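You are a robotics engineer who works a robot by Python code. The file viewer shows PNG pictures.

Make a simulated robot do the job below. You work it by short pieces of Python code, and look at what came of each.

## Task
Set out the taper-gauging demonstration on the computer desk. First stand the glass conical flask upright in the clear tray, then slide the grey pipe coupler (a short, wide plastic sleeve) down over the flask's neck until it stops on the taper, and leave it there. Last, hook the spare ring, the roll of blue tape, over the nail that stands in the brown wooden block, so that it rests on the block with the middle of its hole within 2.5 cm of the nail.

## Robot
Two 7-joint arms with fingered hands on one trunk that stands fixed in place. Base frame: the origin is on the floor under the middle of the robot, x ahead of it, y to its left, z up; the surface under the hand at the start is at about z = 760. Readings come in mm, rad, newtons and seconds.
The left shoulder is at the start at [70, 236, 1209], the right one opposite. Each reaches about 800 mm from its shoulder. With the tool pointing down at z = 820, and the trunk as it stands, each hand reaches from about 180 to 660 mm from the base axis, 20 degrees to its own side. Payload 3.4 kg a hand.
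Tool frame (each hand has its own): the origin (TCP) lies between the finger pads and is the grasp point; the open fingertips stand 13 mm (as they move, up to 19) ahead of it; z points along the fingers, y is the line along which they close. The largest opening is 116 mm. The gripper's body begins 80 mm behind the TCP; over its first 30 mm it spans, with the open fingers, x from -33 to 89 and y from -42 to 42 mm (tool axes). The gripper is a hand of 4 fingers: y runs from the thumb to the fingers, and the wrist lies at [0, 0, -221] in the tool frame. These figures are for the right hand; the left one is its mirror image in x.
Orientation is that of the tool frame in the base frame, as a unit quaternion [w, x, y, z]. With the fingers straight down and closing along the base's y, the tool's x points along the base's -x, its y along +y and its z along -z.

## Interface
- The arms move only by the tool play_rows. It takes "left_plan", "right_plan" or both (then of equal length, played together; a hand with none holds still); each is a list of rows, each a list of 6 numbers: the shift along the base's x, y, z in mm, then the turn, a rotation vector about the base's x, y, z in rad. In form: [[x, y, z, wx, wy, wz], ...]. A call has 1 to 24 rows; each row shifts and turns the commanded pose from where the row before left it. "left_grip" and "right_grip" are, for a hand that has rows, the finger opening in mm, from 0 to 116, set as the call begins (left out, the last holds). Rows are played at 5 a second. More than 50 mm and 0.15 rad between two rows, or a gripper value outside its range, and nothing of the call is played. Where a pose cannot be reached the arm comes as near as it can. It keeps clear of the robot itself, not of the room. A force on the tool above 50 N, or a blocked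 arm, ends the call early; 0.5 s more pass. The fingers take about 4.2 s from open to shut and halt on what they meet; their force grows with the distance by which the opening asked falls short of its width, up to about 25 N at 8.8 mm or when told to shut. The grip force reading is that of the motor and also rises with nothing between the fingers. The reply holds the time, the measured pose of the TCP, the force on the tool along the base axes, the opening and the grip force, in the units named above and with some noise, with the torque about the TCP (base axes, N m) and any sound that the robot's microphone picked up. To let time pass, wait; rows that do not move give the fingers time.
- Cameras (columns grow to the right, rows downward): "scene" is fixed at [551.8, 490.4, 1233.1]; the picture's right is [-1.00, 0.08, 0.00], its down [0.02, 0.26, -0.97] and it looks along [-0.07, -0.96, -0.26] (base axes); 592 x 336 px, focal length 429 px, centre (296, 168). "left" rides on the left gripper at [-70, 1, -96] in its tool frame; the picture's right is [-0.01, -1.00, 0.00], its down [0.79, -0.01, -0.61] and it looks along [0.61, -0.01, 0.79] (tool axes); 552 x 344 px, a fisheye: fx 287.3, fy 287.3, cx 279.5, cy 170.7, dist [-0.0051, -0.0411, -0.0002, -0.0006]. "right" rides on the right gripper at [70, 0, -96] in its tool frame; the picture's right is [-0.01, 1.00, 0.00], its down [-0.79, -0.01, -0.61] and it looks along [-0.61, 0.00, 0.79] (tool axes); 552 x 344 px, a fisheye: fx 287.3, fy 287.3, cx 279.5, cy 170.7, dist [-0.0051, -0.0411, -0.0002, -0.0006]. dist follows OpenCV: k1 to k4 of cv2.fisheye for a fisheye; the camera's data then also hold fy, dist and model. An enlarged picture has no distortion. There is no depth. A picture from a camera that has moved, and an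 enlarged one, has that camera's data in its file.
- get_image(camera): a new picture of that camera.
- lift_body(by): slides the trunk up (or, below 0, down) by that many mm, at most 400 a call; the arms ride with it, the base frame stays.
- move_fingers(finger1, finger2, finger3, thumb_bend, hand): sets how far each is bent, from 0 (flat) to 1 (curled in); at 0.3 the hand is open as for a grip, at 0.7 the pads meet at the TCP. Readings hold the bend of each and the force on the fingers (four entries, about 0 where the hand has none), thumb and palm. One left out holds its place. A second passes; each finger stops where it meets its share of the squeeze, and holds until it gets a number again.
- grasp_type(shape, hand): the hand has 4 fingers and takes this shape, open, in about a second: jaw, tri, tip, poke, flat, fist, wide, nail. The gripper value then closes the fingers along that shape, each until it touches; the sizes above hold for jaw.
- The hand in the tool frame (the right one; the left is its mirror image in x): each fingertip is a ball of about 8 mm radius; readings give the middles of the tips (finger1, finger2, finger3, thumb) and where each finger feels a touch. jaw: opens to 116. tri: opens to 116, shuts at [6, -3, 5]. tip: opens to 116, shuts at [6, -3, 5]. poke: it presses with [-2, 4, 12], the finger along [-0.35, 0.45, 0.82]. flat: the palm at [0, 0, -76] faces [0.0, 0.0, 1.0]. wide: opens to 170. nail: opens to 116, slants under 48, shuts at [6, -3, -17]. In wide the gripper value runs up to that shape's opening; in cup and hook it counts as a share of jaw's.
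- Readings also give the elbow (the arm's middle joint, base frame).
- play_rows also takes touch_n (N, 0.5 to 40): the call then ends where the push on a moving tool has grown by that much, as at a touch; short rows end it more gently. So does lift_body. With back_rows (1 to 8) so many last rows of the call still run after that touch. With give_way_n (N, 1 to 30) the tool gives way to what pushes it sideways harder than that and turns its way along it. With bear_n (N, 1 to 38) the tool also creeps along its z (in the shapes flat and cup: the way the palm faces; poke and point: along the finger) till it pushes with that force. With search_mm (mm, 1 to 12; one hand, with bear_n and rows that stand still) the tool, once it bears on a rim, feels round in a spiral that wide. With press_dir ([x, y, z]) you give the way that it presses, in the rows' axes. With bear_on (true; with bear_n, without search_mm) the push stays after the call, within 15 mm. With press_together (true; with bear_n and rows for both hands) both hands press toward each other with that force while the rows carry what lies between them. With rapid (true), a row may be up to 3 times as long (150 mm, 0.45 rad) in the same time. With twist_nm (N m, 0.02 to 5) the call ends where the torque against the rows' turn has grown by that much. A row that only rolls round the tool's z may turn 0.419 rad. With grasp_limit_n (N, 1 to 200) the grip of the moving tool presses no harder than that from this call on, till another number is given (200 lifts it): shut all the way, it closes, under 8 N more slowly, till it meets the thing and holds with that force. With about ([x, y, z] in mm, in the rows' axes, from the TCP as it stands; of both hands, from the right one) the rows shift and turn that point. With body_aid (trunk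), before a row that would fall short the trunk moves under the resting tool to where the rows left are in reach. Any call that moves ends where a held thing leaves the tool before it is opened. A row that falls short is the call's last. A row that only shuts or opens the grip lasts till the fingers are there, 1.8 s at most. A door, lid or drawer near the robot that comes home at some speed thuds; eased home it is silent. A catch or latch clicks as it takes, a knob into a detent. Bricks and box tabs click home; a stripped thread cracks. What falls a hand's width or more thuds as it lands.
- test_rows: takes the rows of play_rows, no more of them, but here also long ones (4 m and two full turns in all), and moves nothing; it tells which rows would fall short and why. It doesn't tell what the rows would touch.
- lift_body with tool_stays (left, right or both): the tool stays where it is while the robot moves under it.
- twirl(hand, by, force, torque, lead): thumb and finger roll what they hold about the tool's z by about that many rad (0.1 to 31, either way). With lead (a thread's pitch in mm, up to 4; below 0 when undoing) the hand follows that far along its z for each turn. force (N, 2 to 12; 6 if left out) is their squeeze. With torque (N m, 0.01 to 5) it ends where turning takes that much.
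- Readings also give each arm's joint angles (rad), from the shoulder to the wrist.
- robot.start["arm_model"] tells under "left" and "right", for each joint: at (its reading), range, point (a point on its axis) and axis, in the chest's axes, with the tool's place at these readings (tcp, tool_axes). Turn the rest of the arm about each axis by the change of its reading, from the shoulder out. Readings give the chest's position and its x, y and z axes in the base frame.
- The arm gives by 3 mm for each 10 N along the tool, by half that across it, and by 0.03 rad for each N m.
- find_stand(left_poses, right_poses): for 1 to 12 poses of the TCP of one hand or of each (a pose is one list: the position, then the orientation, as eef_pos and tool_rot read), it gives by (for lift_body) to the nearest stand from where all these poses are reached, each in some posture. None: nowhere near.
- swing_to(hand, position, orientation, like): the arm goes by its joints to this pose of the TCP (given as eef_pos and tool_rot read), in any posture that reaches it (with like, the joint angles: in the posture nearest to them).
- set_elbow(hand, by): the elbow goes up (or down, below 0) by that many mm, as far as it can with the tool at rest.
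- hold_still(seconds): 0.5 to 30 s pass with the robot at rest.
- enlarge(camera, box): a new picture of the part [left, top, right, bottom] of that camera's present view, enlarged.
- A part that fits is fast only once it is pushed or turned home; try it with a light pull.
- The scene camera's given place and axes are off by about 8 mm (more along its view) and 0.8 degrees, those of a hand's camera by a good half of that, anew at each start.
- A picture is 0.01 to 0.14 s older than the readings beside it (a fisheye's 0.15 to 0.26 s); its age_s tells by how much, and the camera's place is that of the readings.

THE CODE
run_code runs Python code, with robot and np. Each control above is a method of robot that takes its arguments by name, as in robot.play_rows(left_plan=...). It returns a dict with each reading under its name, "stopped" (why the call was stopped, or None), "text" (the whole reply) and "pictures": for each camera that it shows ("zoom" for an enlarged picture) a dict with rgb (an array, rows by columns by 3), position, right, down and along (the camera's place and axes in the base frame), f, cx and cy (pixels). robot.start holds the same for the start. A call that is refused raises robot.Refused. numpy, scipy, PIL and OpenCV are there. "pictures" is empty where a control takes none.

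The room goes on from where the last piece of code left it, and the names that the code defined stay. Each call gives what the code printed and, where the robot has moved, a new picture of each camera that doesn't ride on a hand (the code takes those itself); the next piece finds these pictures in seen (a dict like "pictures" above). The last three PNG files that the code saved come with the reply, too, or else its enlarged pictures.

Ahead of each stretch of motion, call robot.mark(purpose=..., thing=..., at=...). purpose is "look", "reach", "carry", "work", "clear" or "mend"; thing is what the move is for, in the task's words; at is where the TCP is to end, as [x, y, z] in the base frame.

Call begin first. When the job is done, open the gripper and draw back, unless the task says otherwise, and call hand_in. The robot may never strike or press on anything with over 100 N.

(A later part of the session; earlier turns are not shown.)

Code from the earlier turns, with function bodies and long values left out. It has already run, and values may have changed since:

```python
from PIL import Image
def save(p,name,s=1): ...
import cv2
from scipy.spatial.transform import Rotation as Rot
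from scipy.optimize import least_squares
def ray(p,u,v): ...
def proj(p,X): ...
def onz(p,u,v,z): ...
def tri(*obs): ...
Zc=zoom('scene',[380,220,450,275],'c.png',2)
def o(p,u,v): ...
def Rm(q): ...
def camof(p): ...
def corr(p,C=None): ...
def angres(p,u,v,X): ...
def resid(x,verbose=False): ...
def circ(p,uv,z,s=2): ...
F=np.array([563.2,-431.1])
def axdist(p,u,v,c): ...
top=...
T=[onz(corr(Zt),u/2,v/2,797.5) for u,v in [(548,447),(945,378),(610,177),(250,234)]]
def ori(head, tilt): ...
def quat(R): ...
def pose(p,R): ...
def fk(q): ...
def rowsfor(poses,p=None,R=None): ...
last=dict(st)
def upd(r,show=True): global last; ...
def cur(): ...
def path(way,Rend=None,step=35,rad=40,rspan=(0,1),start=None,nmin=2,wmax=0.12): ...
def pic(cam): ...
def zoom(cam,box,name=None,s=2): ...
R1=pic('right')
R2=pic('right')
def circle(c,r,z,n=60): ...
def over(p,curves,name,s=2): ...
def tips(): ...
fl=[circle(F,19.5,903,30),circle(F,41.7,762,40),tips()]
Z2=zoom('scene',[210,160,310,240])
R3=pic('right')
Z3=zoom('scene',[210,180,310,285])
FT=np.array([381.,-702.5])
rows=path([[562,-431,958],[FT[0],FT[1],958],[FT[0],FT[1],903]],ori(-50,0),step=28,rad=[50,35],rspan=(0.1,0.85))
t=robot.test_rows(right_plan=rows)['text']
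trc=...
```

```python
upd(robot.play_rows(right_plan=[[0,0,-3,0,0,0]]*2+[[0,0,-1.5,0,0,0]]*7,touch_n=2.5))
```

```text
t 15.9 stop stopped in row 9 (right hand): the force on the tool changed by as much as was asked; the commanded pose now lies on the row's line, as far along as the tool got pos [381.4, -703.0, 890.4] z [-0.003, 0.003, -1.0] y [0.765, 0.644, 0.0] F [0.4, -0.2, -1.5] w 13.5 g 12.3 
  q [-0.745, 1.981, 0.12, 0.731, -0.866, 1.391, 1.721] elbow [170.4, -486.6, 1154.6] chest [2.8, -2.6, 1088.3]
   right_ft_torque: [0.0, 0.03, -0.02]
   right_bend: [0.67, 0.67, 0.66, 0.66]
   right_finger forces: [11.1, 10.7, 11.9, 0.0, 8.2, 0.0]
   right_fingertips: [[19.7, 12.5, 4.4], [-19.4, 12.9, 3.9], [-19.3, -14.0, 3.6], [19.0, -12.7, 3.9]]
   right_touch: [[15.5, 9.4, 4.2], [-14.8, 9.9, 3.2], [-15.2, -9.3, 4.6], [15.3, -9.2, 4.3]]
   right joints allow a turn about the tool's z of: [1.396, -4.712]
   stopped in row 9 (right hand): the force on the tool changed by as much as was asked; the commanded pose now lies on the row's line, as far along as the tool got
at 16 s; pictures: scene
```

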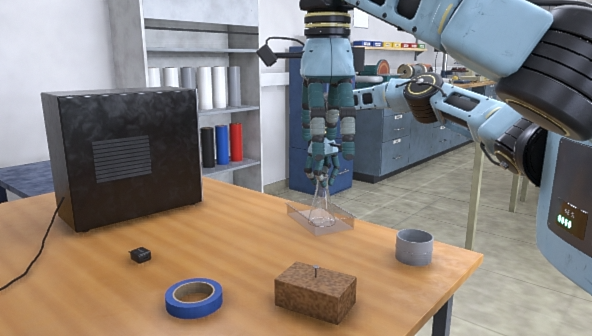

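```python
robot.mark(purpose='clear',thing='glass conical flask',at=[381,-703,890])
upd(robot.play_rows(right_plan=[[0]*6],right_grip=44))
R5=pic('right');Z5=zoom('scene',[275,165,365,245])
FT=np.array([381.5,-703.])
cs=[circle(FT,19.5,905,30),circle(FT,41.7,764,40),tips(),trc]
over(R5,cs,'b.png');over(Z5,cs,'c.png')
CP=np.array([187.3,-457.]);Rc=ori(15,45);hd=np.array([np.cos(np.radians(15)),np.sin(np.radians(15)),0])
Gc=np.r_[CP,798.]-4.5*Rc[:,2];pre=Gc-45*hd+[0,0,55]
p,R=cur()
rows=path([[p[0],p[1],965],pre+[20,-25,60],pre],Rc,step=35,rad=[30,50],rspan=(0.14,1))
print(len(rows),robot.test_rows(right_plan=rows)['text'])
print(robot.test_rows(right_plan=rowsfor([([p[0],p[1],965],R),(pre,Rc),(Gc,Rc),(Gc+[0,0,100],Rc),([378,-703,975],ori(-10,45)),([378,-703,805],ori(-10,45))],p,R))['text'])
print(np.cumsum(np.array(rows)[:,:3],0)+p)
```

```text
t 17.1 stop None pos [381.3, -702.7, 890.1] z [-0.003, 0.003, -1.0] y [0.765, 0.644, 0.0] F [-0.4, -0.3, -0.7] w 45.5 g 0.0 
  q [-0.745, 1.981, 0.119, 0.735, -0.867, 1.389, 1.723] elbow [170.4, -486.6, 1154.6] chest [2.7, -2.5, 1088.3]
   right_mean force: [0.13, 0.12, 0.11]
   right_ft_torque: [0.01, 0.02, 0.01]
   right_bend: [0.55, 0.55, 0.55, 0.54]
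   right_finger forces: [0.0, 0.0, 0.0, 0.1, 0.0, 0.1]
   right_fingertips: [[20.1, 29.9, 4.4], [-19.1, 29.6, 4.1], [-18.2, -30.3, 3.5], [20.0, -30.3, 3.8]]
   right joints allow a turn about the tool's z of: [1.396, -4.712]
16 every row is in reach
right fingertips at the last pose, as now bent (base frame): [[123.0, -444.0, 840.0], [149.0, -437.0, 867.0], [164.0, -495.0, 867.0], [139.0, -502.0, 840.0]]
every row is in reach
right fingertips at the last pose, as now bent (base frame): [[373.0, -673.0, 789.0], [400.0, -677.0, 816.0], [389.0, -736.0, 816.0], [363.0, -732.0, 789.0]]
[[ 381.3  -702.7   898.19]
 [ 381.3  -702.7   917.82]
 [ 379.68 -701.17  948.75]
 [ 360.73 -683.28  960.4 ]
 [ 338.33 -662.13  955.49]
 [ 315.95 -640.99  950.53]
 [ 293.56 -619.86  945.58]
 [ 271.17 -598.72  940.62]
 [ 248.78 -577.58  935.67]
 [ 226.39 -556.44  930.71]
 [ 204.01 -535.3   925.75]
 [ 182.03 -514.34  918.94]
 [ 162.98 -495.14  903.71]
 [ 149.21 -479.91  880.42]
 [ 143.14 -472.44  863.32]
 [ 140.76 -469.47  856.18]]
at 17 s; pictures: scene, b.png, c.png
```

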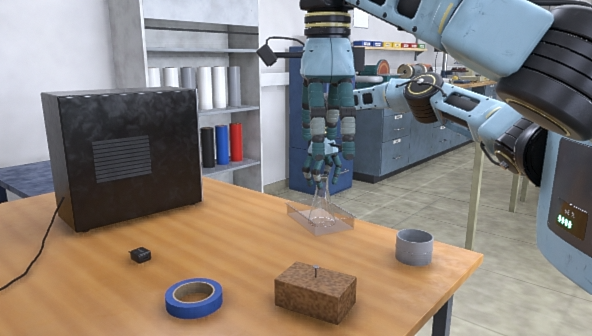

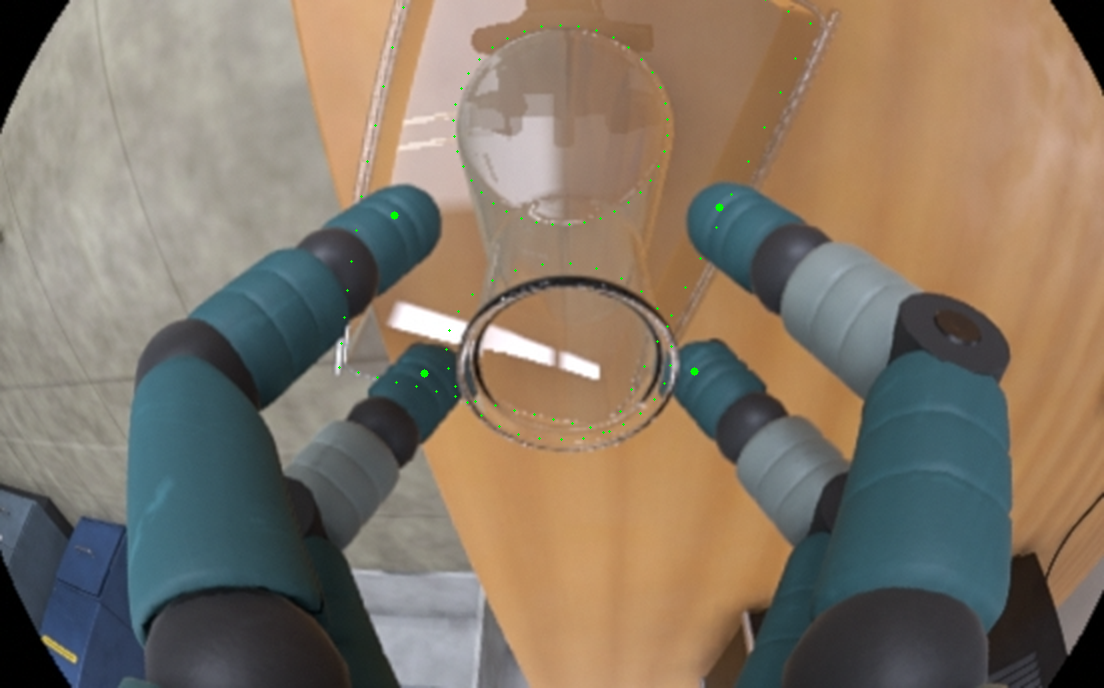

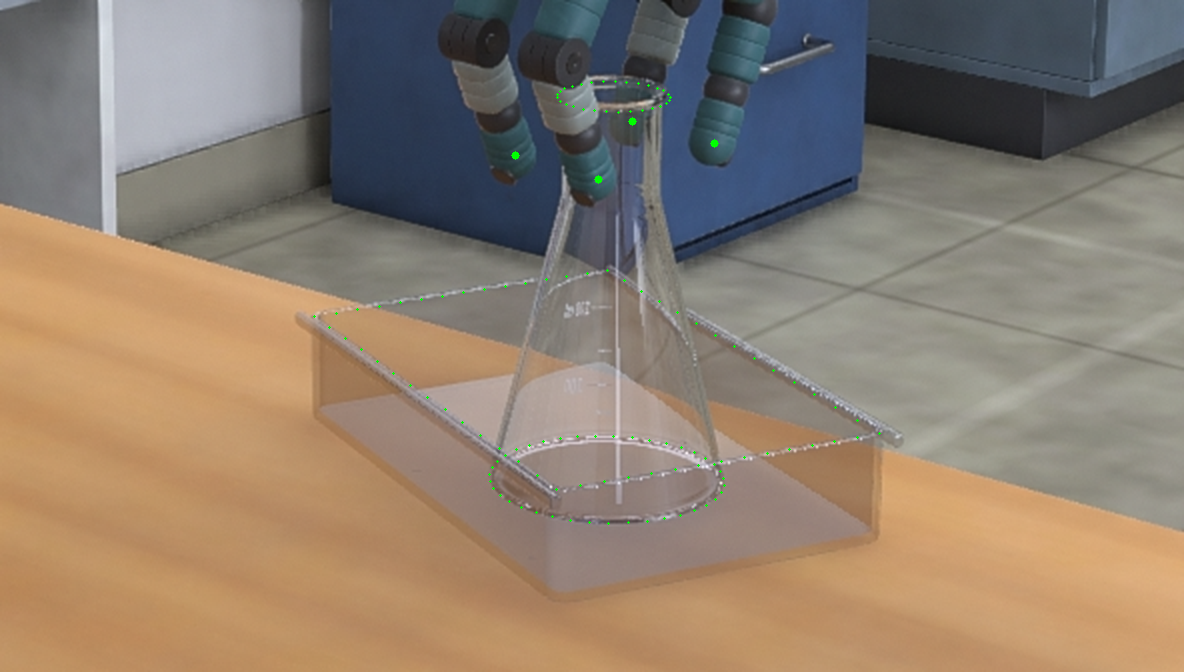

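```python
robot.mark(purpose='reach',thing='grey pipe coupler',at=[float(v) for v in Gc.round()])
upd(robot.play_rows(right_plan=rows,right_grip=112))
R6=pic('right');Z6=zoom('scene',[385,190,485,275])
cs=[circle(CP,44,819.5,40),circle(CP,44,760,40),tips()]
over(R6,cs,'a.png');over(Z6,cs,'b.png')
R6z=zoom('right',[190,0,370,150],'c.png')
```

```text
t 22.4 stop None pos [141.1, -470.1, 856.3] z [0.688, 0.179, -0.703] y [-0.255, 0.967, -0.003] F [0.9, 0.3, 0.0] w 112.2 g 0.0 
  q [-0.768, -0.049, 1.593, 2.279, -1.468, 1.747, 0.485] elbow [-123.6, -251.0, 891.8] chest [0.8, -2.6, 1089.0]
   right_ft_torque: [0.04, -0.04, 0.0]
   right_bend: [0.31, 0.31, 0.31, 0.32]
   right_finger forces: [0.0, 0.0, 0.1, 0.0, 0.0, 0.0]
   right_fingertips: [[19.0, 65.4, 4.9], [-19.1, 63.8, 5.7], [-19.4, -64.2, 3.8], [19.0, -63.3, 5.4]]
   right joints allow a turn about the tool's z of: [2.443, -3.491]
at 22 s; pictures: scene, a.png, b.png, c.png
```

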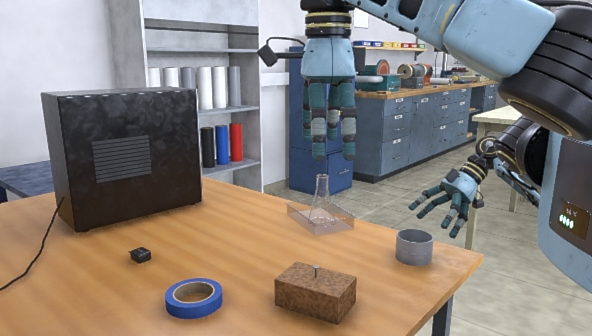

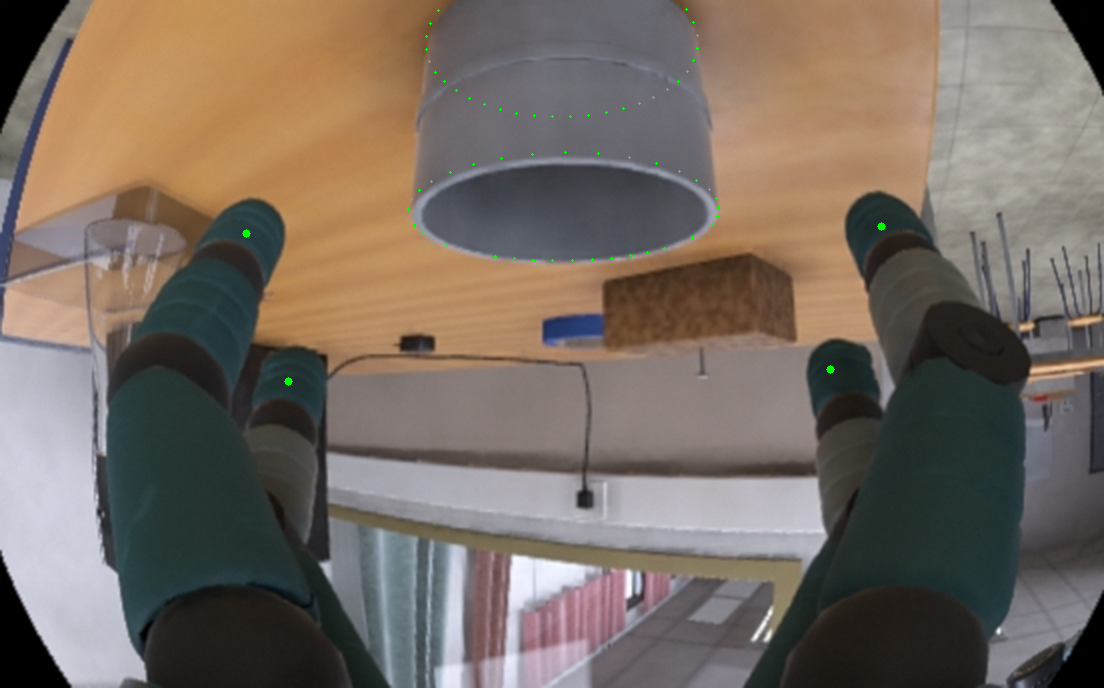

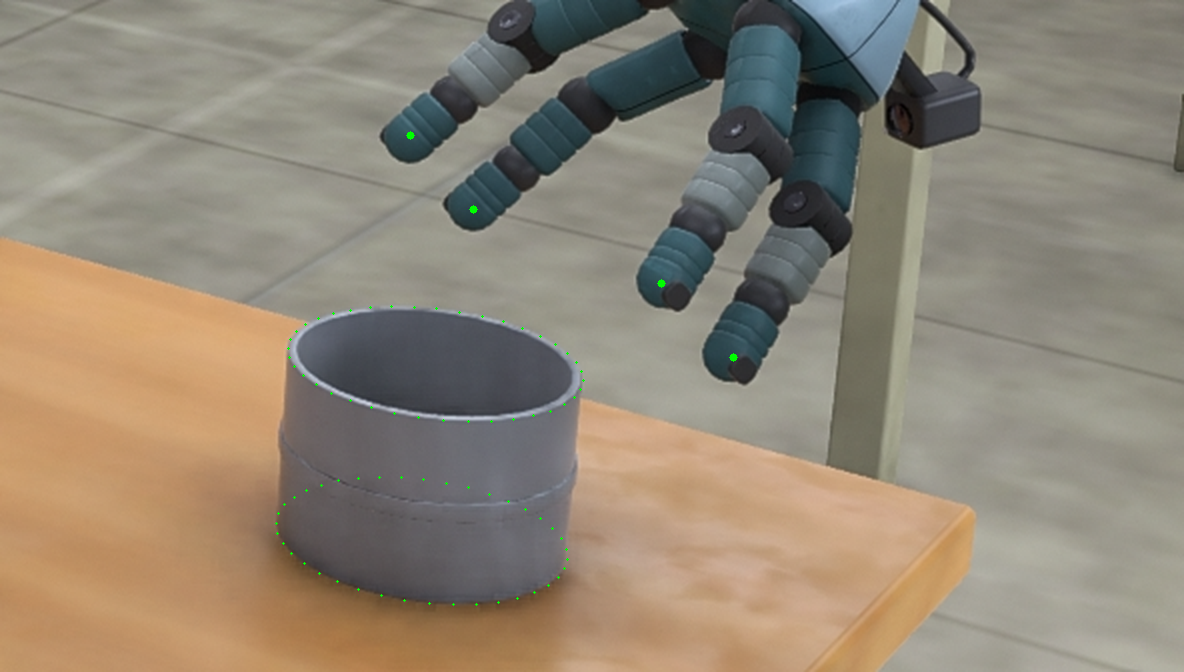

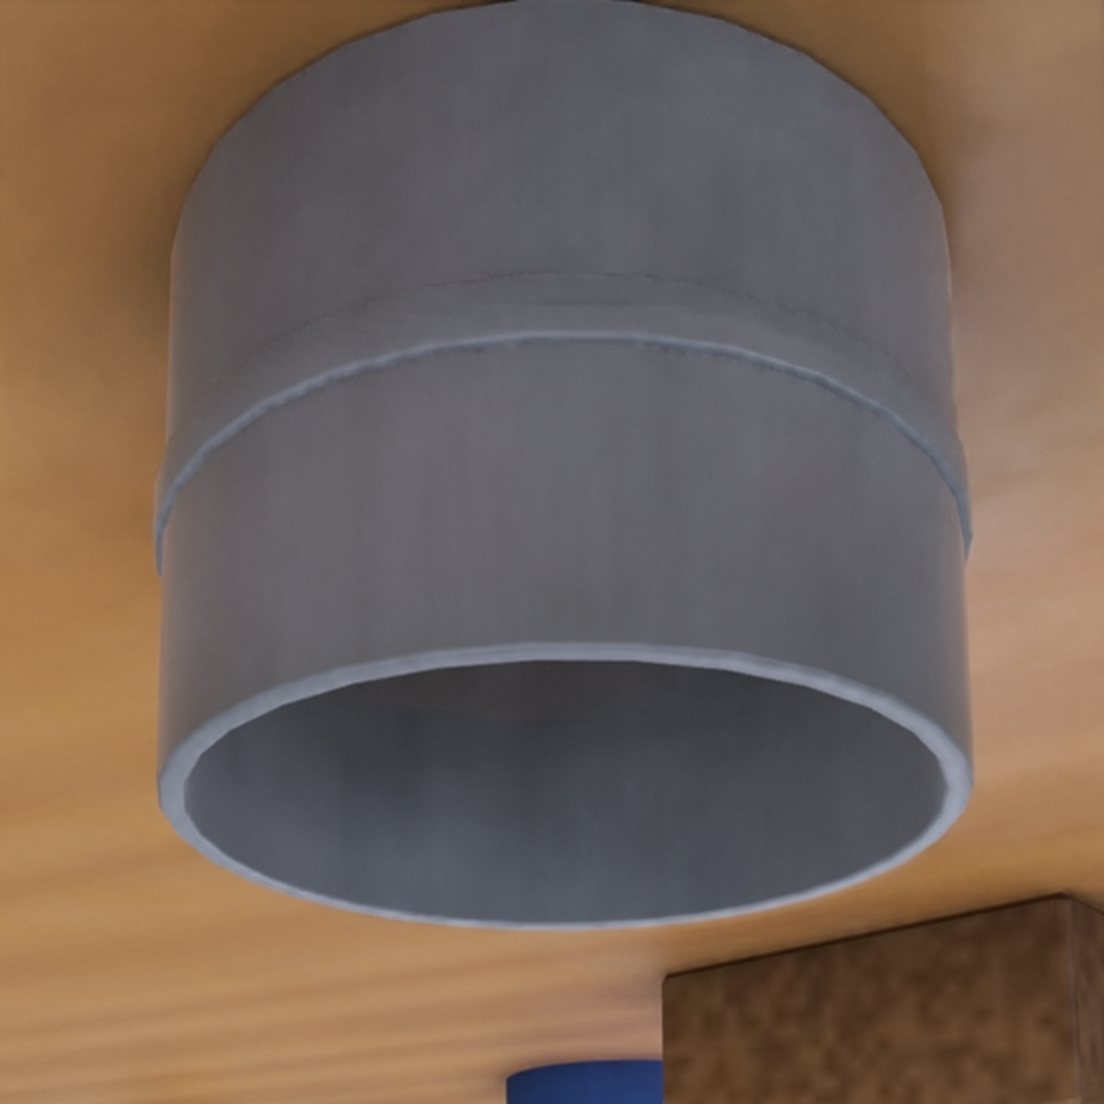

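```python
def cres(p,uv,c,r,z,s=2):
    q=corr(p);C=proj(q,circle(c,r,z,1500));dist=np.linalg.norm(np.r_[c[:2],z]-q['position'])
    out=[]
    for u,v in uv:
        d=cv2.pointPolygonTest(C.astype(np.float32).reshape(-1,1,2),(u/s,v/s),True);out.append(d/q['f']*dist)
    return out
rt=[(158,800),(215,722),(330,672),(560,642),(780,661),(900,703),(972,785),(905,864),(760,913),(560,931),(370,916),(225,870)]
ri=[(185,800),(250,724),(400,676),(560,660),(750,673),(890,720),(946,785),(880,862),(560,920),(250,868)]
rb=[(225,130),(330,53),(440,12),(690,11),(800,53),(900,132)]
def f(x):
    c=x[:2];return np.r_[cres(R6z,rt,c,x[2],x[3]),cres(R6z,ri,c,x[5],x[3]),cres(R6z,rb,c,x[2],x[4]),.4*np.array(cres(Zc,top,c,x[2],x[3])),.4*np.array(cres(Zc,[(349,450),(375,490),(440,530),(530,557),(630,566),(720,557),(780,530),(797,505)],c,x[2],x[4])),(x[4]-760)]
s_=least_squares(f,[187,-457,44,819,760,40.5],diff_step=1e-4);print(s_.x,np.abs(s_.fun).max())
```

```text
[ 188.68 -456.01   43.75  820.25  760.83   40.99] 0.8315826492553242
at 22 s; pictures: none, as the robot has not moved
```

```python
CP=np.array([188.3,-456.2]);Gc=np.r_[CP,797.]-5*Rc[:,2]
upd(robot.play_rows(right_plan=path([Gc],Rc,step=22),right_grip=106))
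R7=pic('right')
cs=[circle(CP,43.75,820,40),circle(CP,43.75,760,40),tips()]
over(R7,cs,'a.png');print(tips(),tips().mean(0))
```

```text
t 24.0 stop None pos [185.3, -457.9, 800.5] z [0.683, 0.189, -0.706] y [-0.267, 0.964, 0.001] F [0.1, 0.0, 0.4] w 106.7 g 0.0 
  q [-0.696, -0.099, 1.368, 2.276, -1.677, 1.628, 0.433] elbow [-104.4, -236.1, 875.0] chest [1.0, -2.5, 1089.0]
   right_ft_torque: [-0.01, -0.01, -0.04]
   right_bend: [0.34, 0.33, 0.34, 0.33]
   right_finger forces: [0.0, 0.1, 0.0, 0.1, 0.1, 0.1]
   right_fingertips: [[19.3, 60.2, 4.4], [-18.3, 60.6, 4.4], [-19.4, -59.9, 4.1], [19.2, -61.2, 4.7]]
   right joints allow a turn about the tool's z of: [2.618, -3.316]
[[ 159.13 -402.66  783.78]
 [ 184.6  -395.23  810.42]
 [ 217.26 -511.22  811.3 ]
 [ 191.76 -519.6   783.52]] [ 188.19 -457.18  797.25]
at 24 s; pictures: scene, a.png
```

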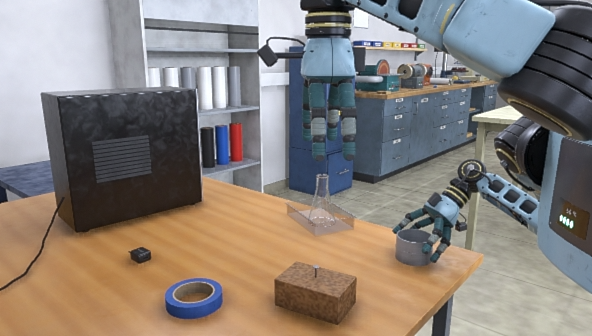

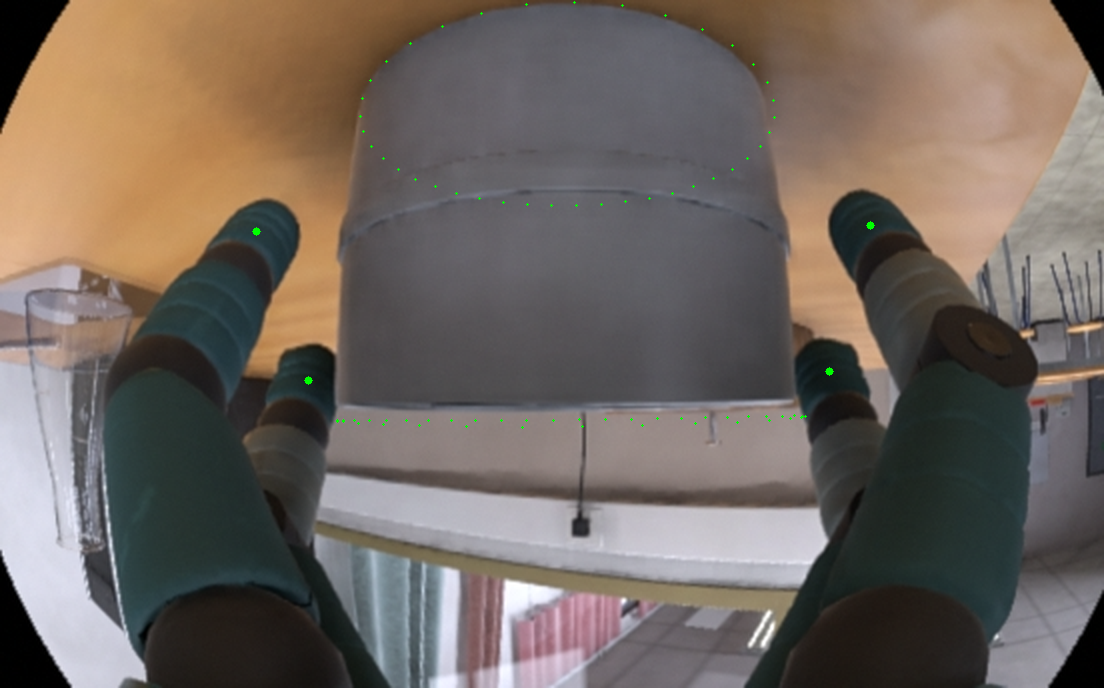

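```python
upd(robot.play_rows(right_plan=[[0,0.5,-1,0,0,0]],right_grip=70,grasp_limit_n=10))
R8=pic('right');Z8=zoom('scene',[375,200,475,275])
cs=[circle(CP,43.75,820,40),circle(CP,43.75,760,40),tips()]
over(R8,cs,'a.png');over(Z8,cs,'b.png');print(tips(),tips().mean(0))
```

```text
t 24.8 stop None pos [185.5, -456.6, 798.9] z [0.683, 0.189, -0.706] y [-0.265, 0.964, 0.002] F [-0.7, -0.3, 0.0] w 82.5 g 7.2 
  q [-0.696, -0.103, 1.365, 2.276, -1.681, 1.627, 0.429] elbow [-102.4, -236.6, 871.5] chest [0.9, -2.5, 1089.1]
   right_ft_torque: [-0.02, -0.03, 0.01]
   right_bend: [0.39, 0.42, 0.4, 0.43]
   right_finger forces: [0.0, 1.1, 0.0, 0.1, 0.8, 0.1]
   right_fingertips: [[18.6, 52.8, 5.4], [-18.3, 47.2, 4.8], [-18.3, -51.9, 5.0], [18.7, -47.7, 5.2]]
   right_touch: [-, [-16.3, 43.2, -12.6], -, [17.7, -40.8, 5.2]]
   right joints allow a turn about the tool's z of: [2.618, -3.316]
[[ 162.55 -408.12  782.  ]
 [ 188.74 -406.78  808.56]
 [ 215.11 -502.31  808.25]
 [ 188.95 -505.09  781.9 ]] [ 188.84 -455.57  795.18]
at 25 s; pictures: scene, a.png, b.png
```

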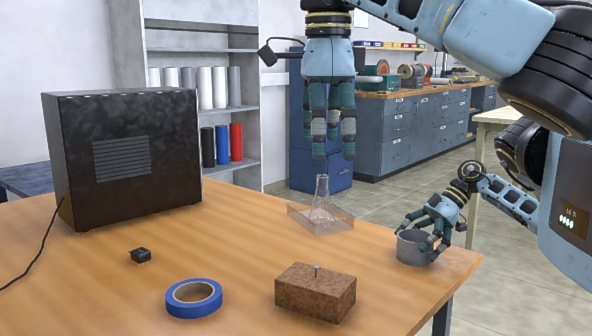

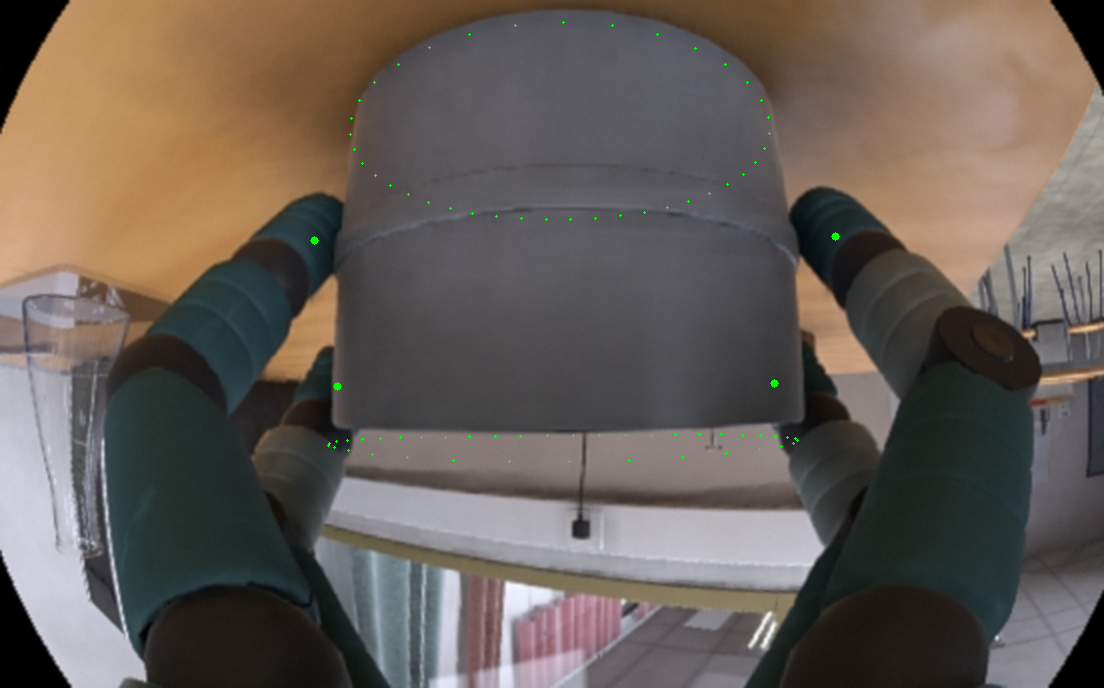

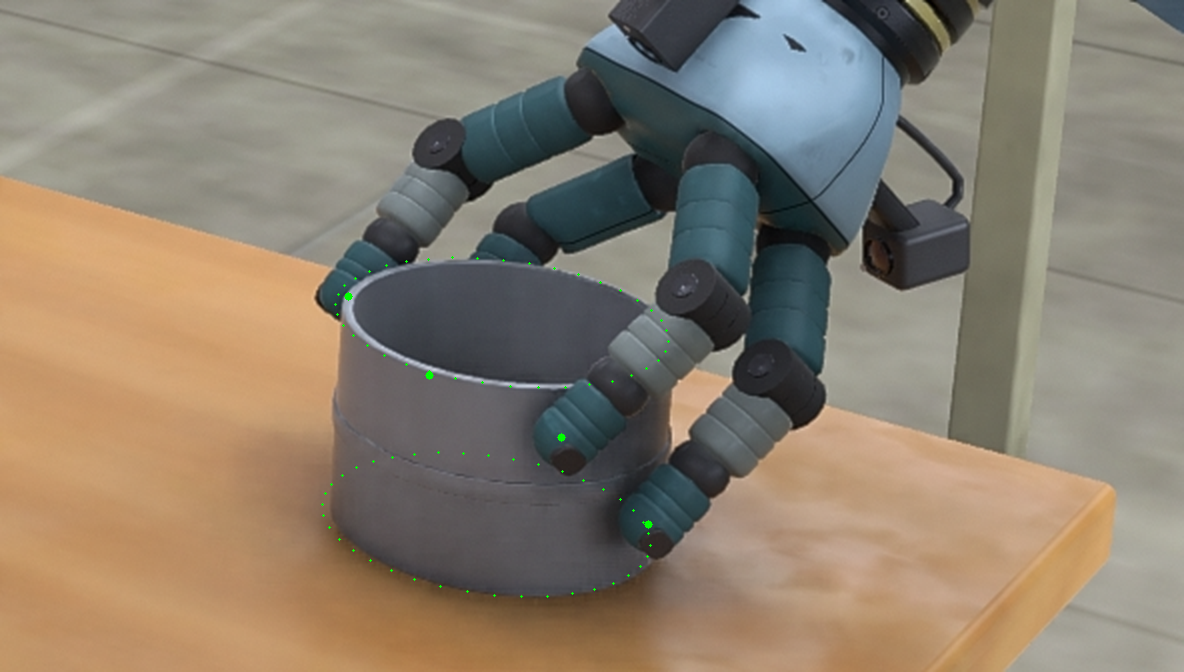

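```python
upd(robot.play_rows(right_plan=[[0]*6]*2,right_grip=0))
R8=pic('right');Z8=zoom('scene',[375,200,475,275])
cs=[circle(CP,43.75,820,40),circle(CP,43.75,760,40),tips()]
over(R8,cs,'a.png');over(Z8,cs,'b.png');print(tips(),tips().mean(0))
```

```text
t 25.4 stop None pos [185.6, -456.6, 798.9] z [0.683, 0.189, -0.706] y [-0.267, 0.964, 0.001] F [-0.3, 0.1, 0.3] w 80.6 g 10.2 
  q [-0.696, -0.103, 1.365, 2.276, -1.681, 1.627, 0.429] elbow [-102.4, -236.6, 871.5] chest [1.0, -2.5, 1089.0]
   right_mean force: [0.36, -0.26, 0.34]
   right_ft_torque: [0.01, -0.03, 0.02]
   right_bend: [0.41, 0.43, 0.42, 0.43]
   right_finger forces: [9.5, 9.0, 8.9, 0.0, 10.1, 0.1]
   right_fingertips: [[19.0, 50.3, 4.7], [-19.3, 46.5, 5.1], [-18.8, -49.1, 4.6], [18.7, -46.1, 5.4]]
   right_touch: [[18.9, 45.2, 5.1], [-17.4, 40.4, 2.8], [-18.0, -43.7, 0.5], [17.8, -40.8, 4.5]]
   right joints allow a turn about the tool's z of: [2.618, -3.316]
[[ 162.48 -410.79  782.17]
 [ 189.82 -407.2   809.02]
 [ 214.62 -499.53  808.93]
 [ 188.85 -503.51  781.8 ]] [ 188.94 -455.26  795.48]
at 25 s; pictures: scene, a.png, b.png
```

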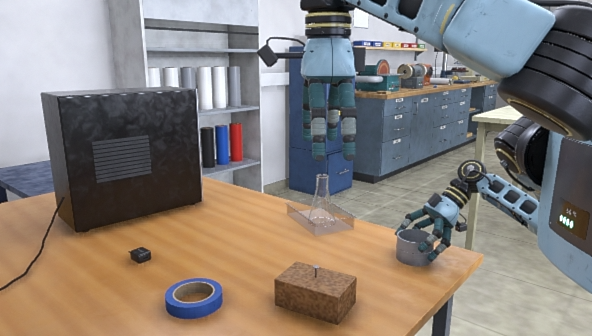

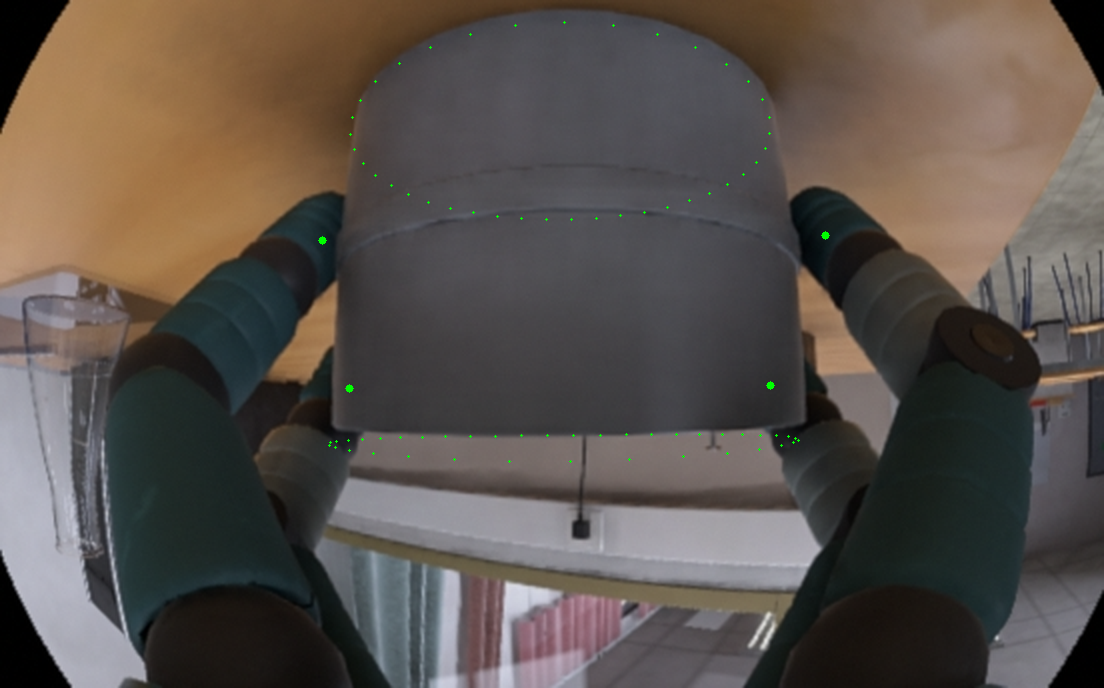

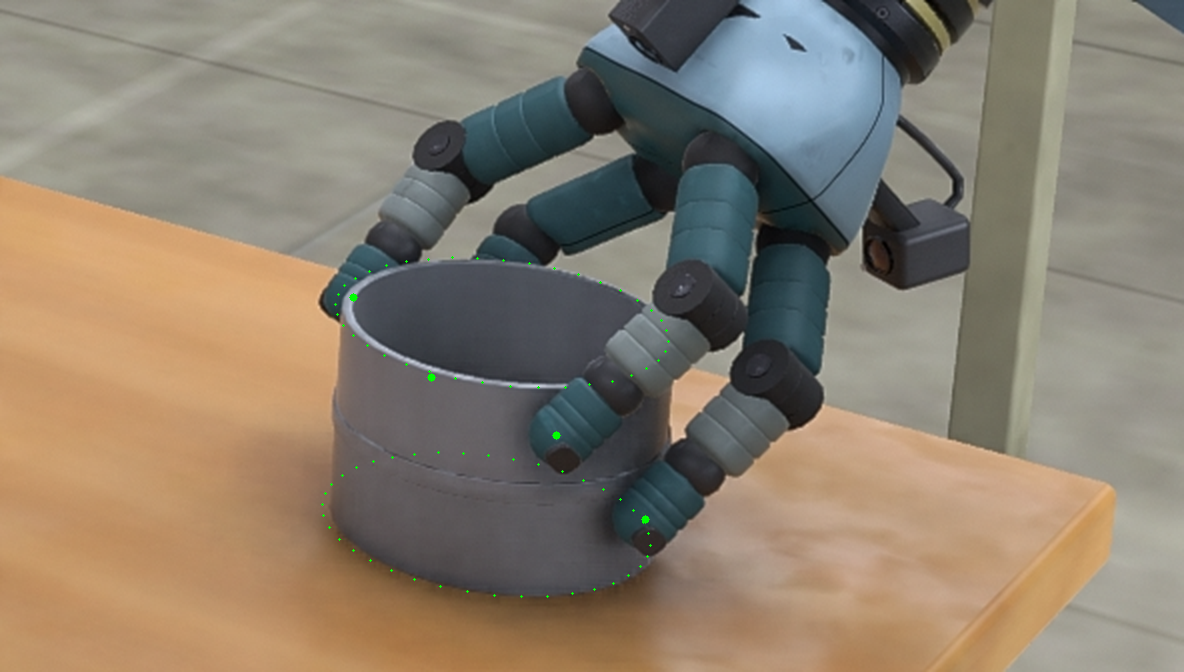

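```python
p,R=cur();Rg=R.copy();pg=p.copy()
c_tool=R.T@(np.array([187.8,-455.7,760])-p);up_tool=R.T@np.array([0,0,1.])
FT=np.array([382.2,-703.2])
Rd=Rot.from_euler('z',-25,degrees=True).as_matrix()@R
def tcp_for(zb,c=None): return np.r_[FT if c is None else c,zb]-Rd@c_tool
A=tcp_for(922)
d=(A-p);d[2]=0;d/=np.linalg.norm(d)
rows=path([p+[0,0,70],A-d*130+[0,0,22],A+[0,0,18],A],Rd,step=32,rad=[45,60,15],rspan=(0.1,0.85))
t=robot.test_rows(right_plan=rows)['text'];print(len(rows),t);print(np.cumsum(np.array(rows)[:,:3],0)+p)
if t.startswith('every'):
    robot.mark(purpose='carry',thing='grey pipe coupler',at=[float(v) for v in tcp_for(772).round()])
    upd(robot.play_rows(right_plan=rows))
    def coup():
        p,R=cur();b=p+R@c_tool;t=b+58*(R@up_tool);return [circle(b,43.75,b[2],40),circle(t,43.75,t[2],40)]
    cs=coup()+[circle(FT,19.5,906,30),circle(FT,41.7,764,40),tips()]
    R9=pic('right');Z9=zoom('scene',[270,130,380,240])
    over(R9,cs,'a.png');over(Z9,cs,'b.png')
    R9z=zoom('right',[170,0,390,90]);over(R9z,cs,'c.png')
```

```text
16 every row is in reach
right fingertips at the last pose, as now bent (base frame): [[378.0, -652.0, 945.0], [404.0, -660.0, 972.0], [387.0, -755.0, 971.0], [361.0, -747.0, 944.0]]
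[[ 185.6  -456.6   806.77]
 [ 185.64 -456.65  825.87]
 [ 189.17 -461.13  855.5 ]
 [ 199.59 -474.36  880.46]
 [ 214.79 -493.65  898.15]
 [ 230.76 -513.91  914.15]
 [ 246.72 -534.16  930.14]
 [ 262.68 -554.42  946.14]
 [ 278.96 -575.08  961.22]
 [ 296.39 -597.19  972.47]
 [ 314.69 -620.43  979.12]
 [ 333.41 -644.19  981.11]
 [ 352.19 -668.01  980.27]
 [ 370.96 -691.84  979.32]
 [ 379.58 -702.77  968.74]
 [ 379.83 -703.09  960.9 ]]
t 29.4 stop None pos [378.9, -703.4, 959.6] z [0.695, -0.115, -0.709] y [0.168, 0.986, 0.005] F [-0.3, 0.5, -1.0] w 79.9 g 10.6 
  q [-0.592, 1.068, 1.232, 1.477, -1.756, 1.339, 1.14] elbow [19.5, -493.6, 992.3] chest [3.0, -2.4, 1087.6]
   right_ft_torque: [0.01, -0.01, -0.01]
   right_bend: [0.41, 0.43, 0.42, 0.43]
   right_finger forces: [9.6, 9.2, 8.9, 0.0, 10.1, 0.0]
   right_fingertips: [[19.0, 50.3, 4.7], [-19.3, 46.5, 5.1], [-18.8, -49.1, 4.6], [18.7, -46.1, 5.4]]
   right_touch: [[18.6, 44.7, 5.4], [-18.4, 41.3, 2.7], [-17.9, -43.7, 0.1], [18.0, -39.9, 5.3]]
   right joints allow a turn about the tool's z of: [1.92, -4.014]
at 29 s; pictures: scene, a.png, b.png, c.png
```

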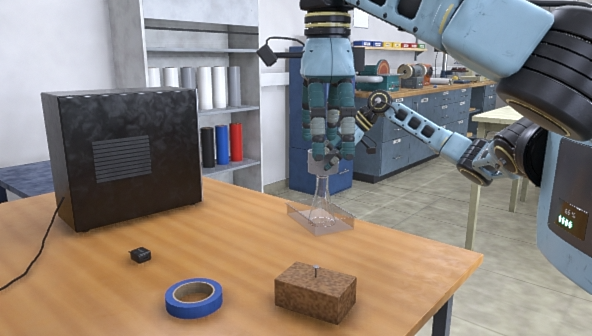

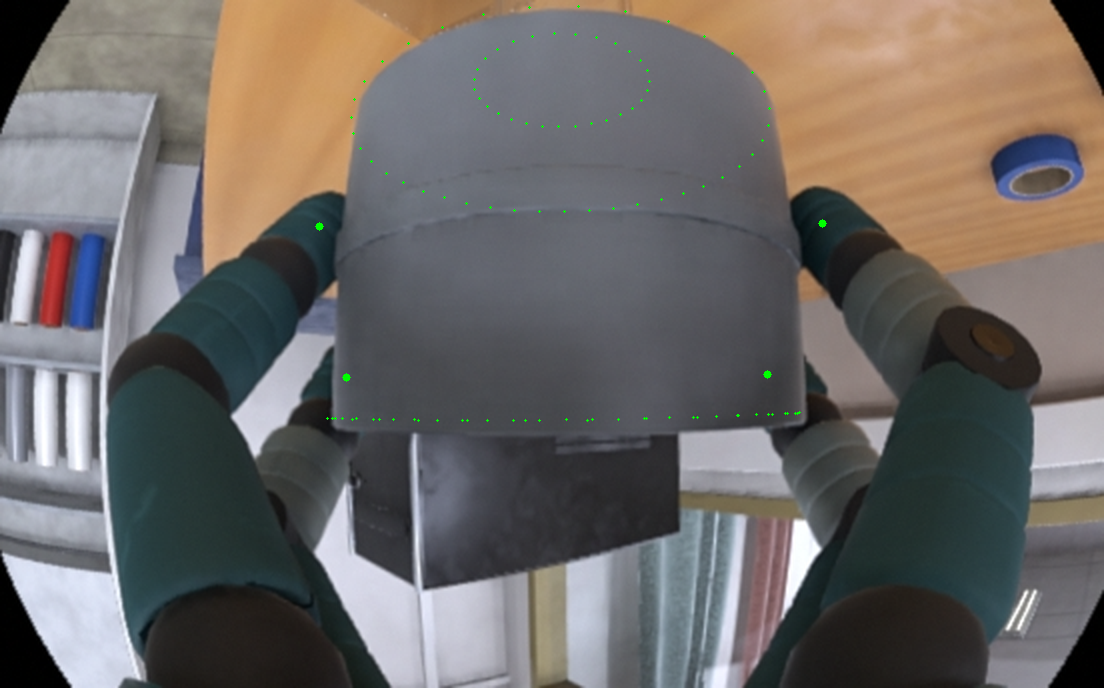

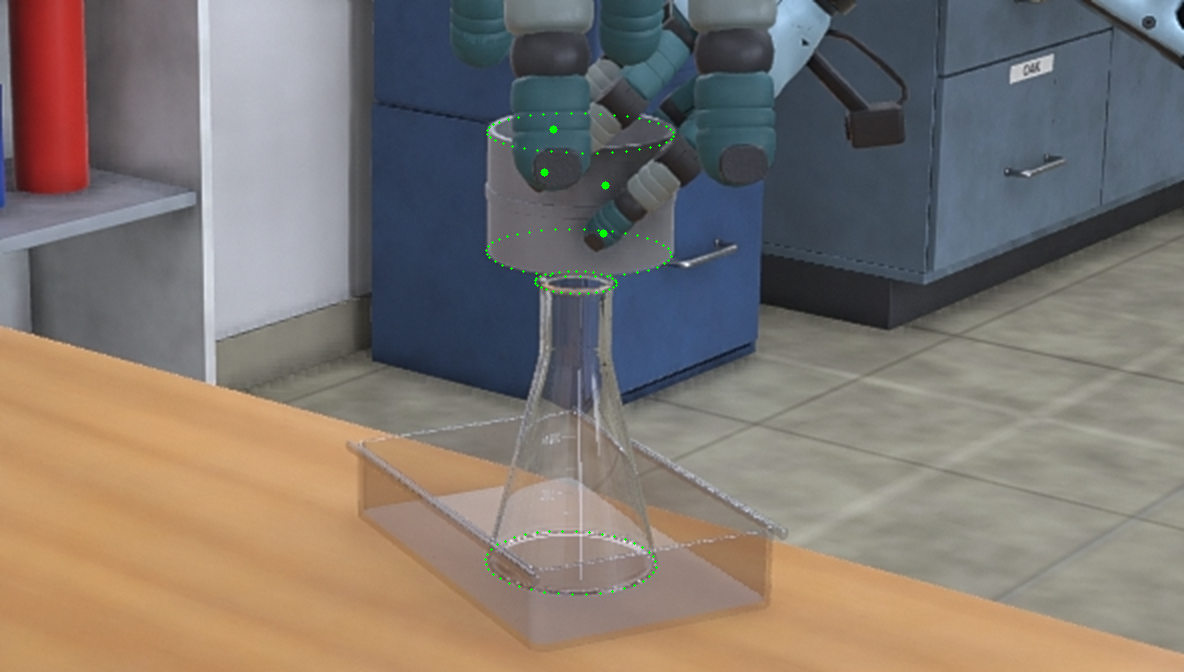

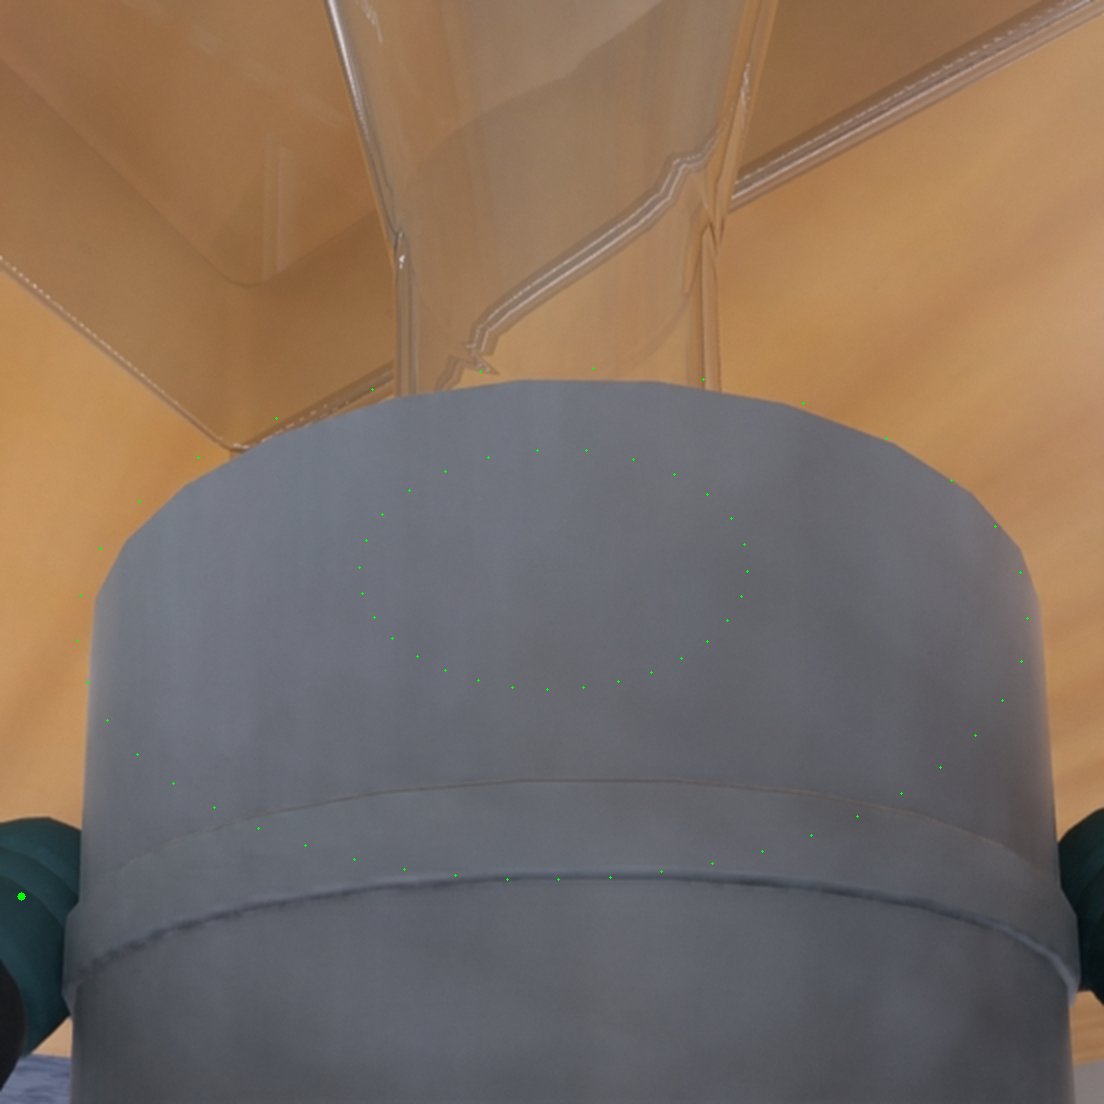

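```python
p,R=cur()
upd(robot.play_rows(right_plan=path([tcp_for(800)+[0.2,-0.3,0]],Rd,step=16)))
cs=coup()+[circle(FT,19.5,906,30),circle(FT,41.7,764,40),tips()]
R10=pic('right');Z10=zoom('scene',[280,165,380,240])
over(R10,cs,'a.png');over(Z10,cs,'b.png')
R10z=zoom('right',[170,0,390,40]);over(R10z,cs,'c.png')
```

```text
t 31.7 stop None pos [379.2, -704.2, 839.6] z [0.701, -0.122, -0.703] y [0.168, 0.986, -0.003] F [-0.6, -0.2, -0.7] w 79.9 g 10.1 
  q [-0.557, 0.909, 0.995, 1.433, -1.768, 1.082, 0.993] elbow [4.0, -468.8, 956.6] chest [3.0, -2.4, 1087.6]
   right_ft_torque: [0.02, 0.0, 0.04]
   right_bend: [0.41, 0.43, 0.42, 0.43]
   right_finger forces: [9.6, 9.0, 8.7, 0.1, 10.1, 0.0]
   right_fingertips: [[19.0, 50.3, 4.7], [-19.3, 46.5, 5.1], [-18.8, -49.1, 4.6], [18.7, -46.1, 5.4]]
   right_touch: [[18.8, 44.4, 4.9], [-18.1, 40.9, 2.7], [-17.7, -43.5, 0.1], [17.9, -41.0, 5.3]]
   right joints allow a turn about the tool's z of: [2.094, -4.014]
at 32 s; pictures: scene, a.png, b.png, c.png
```

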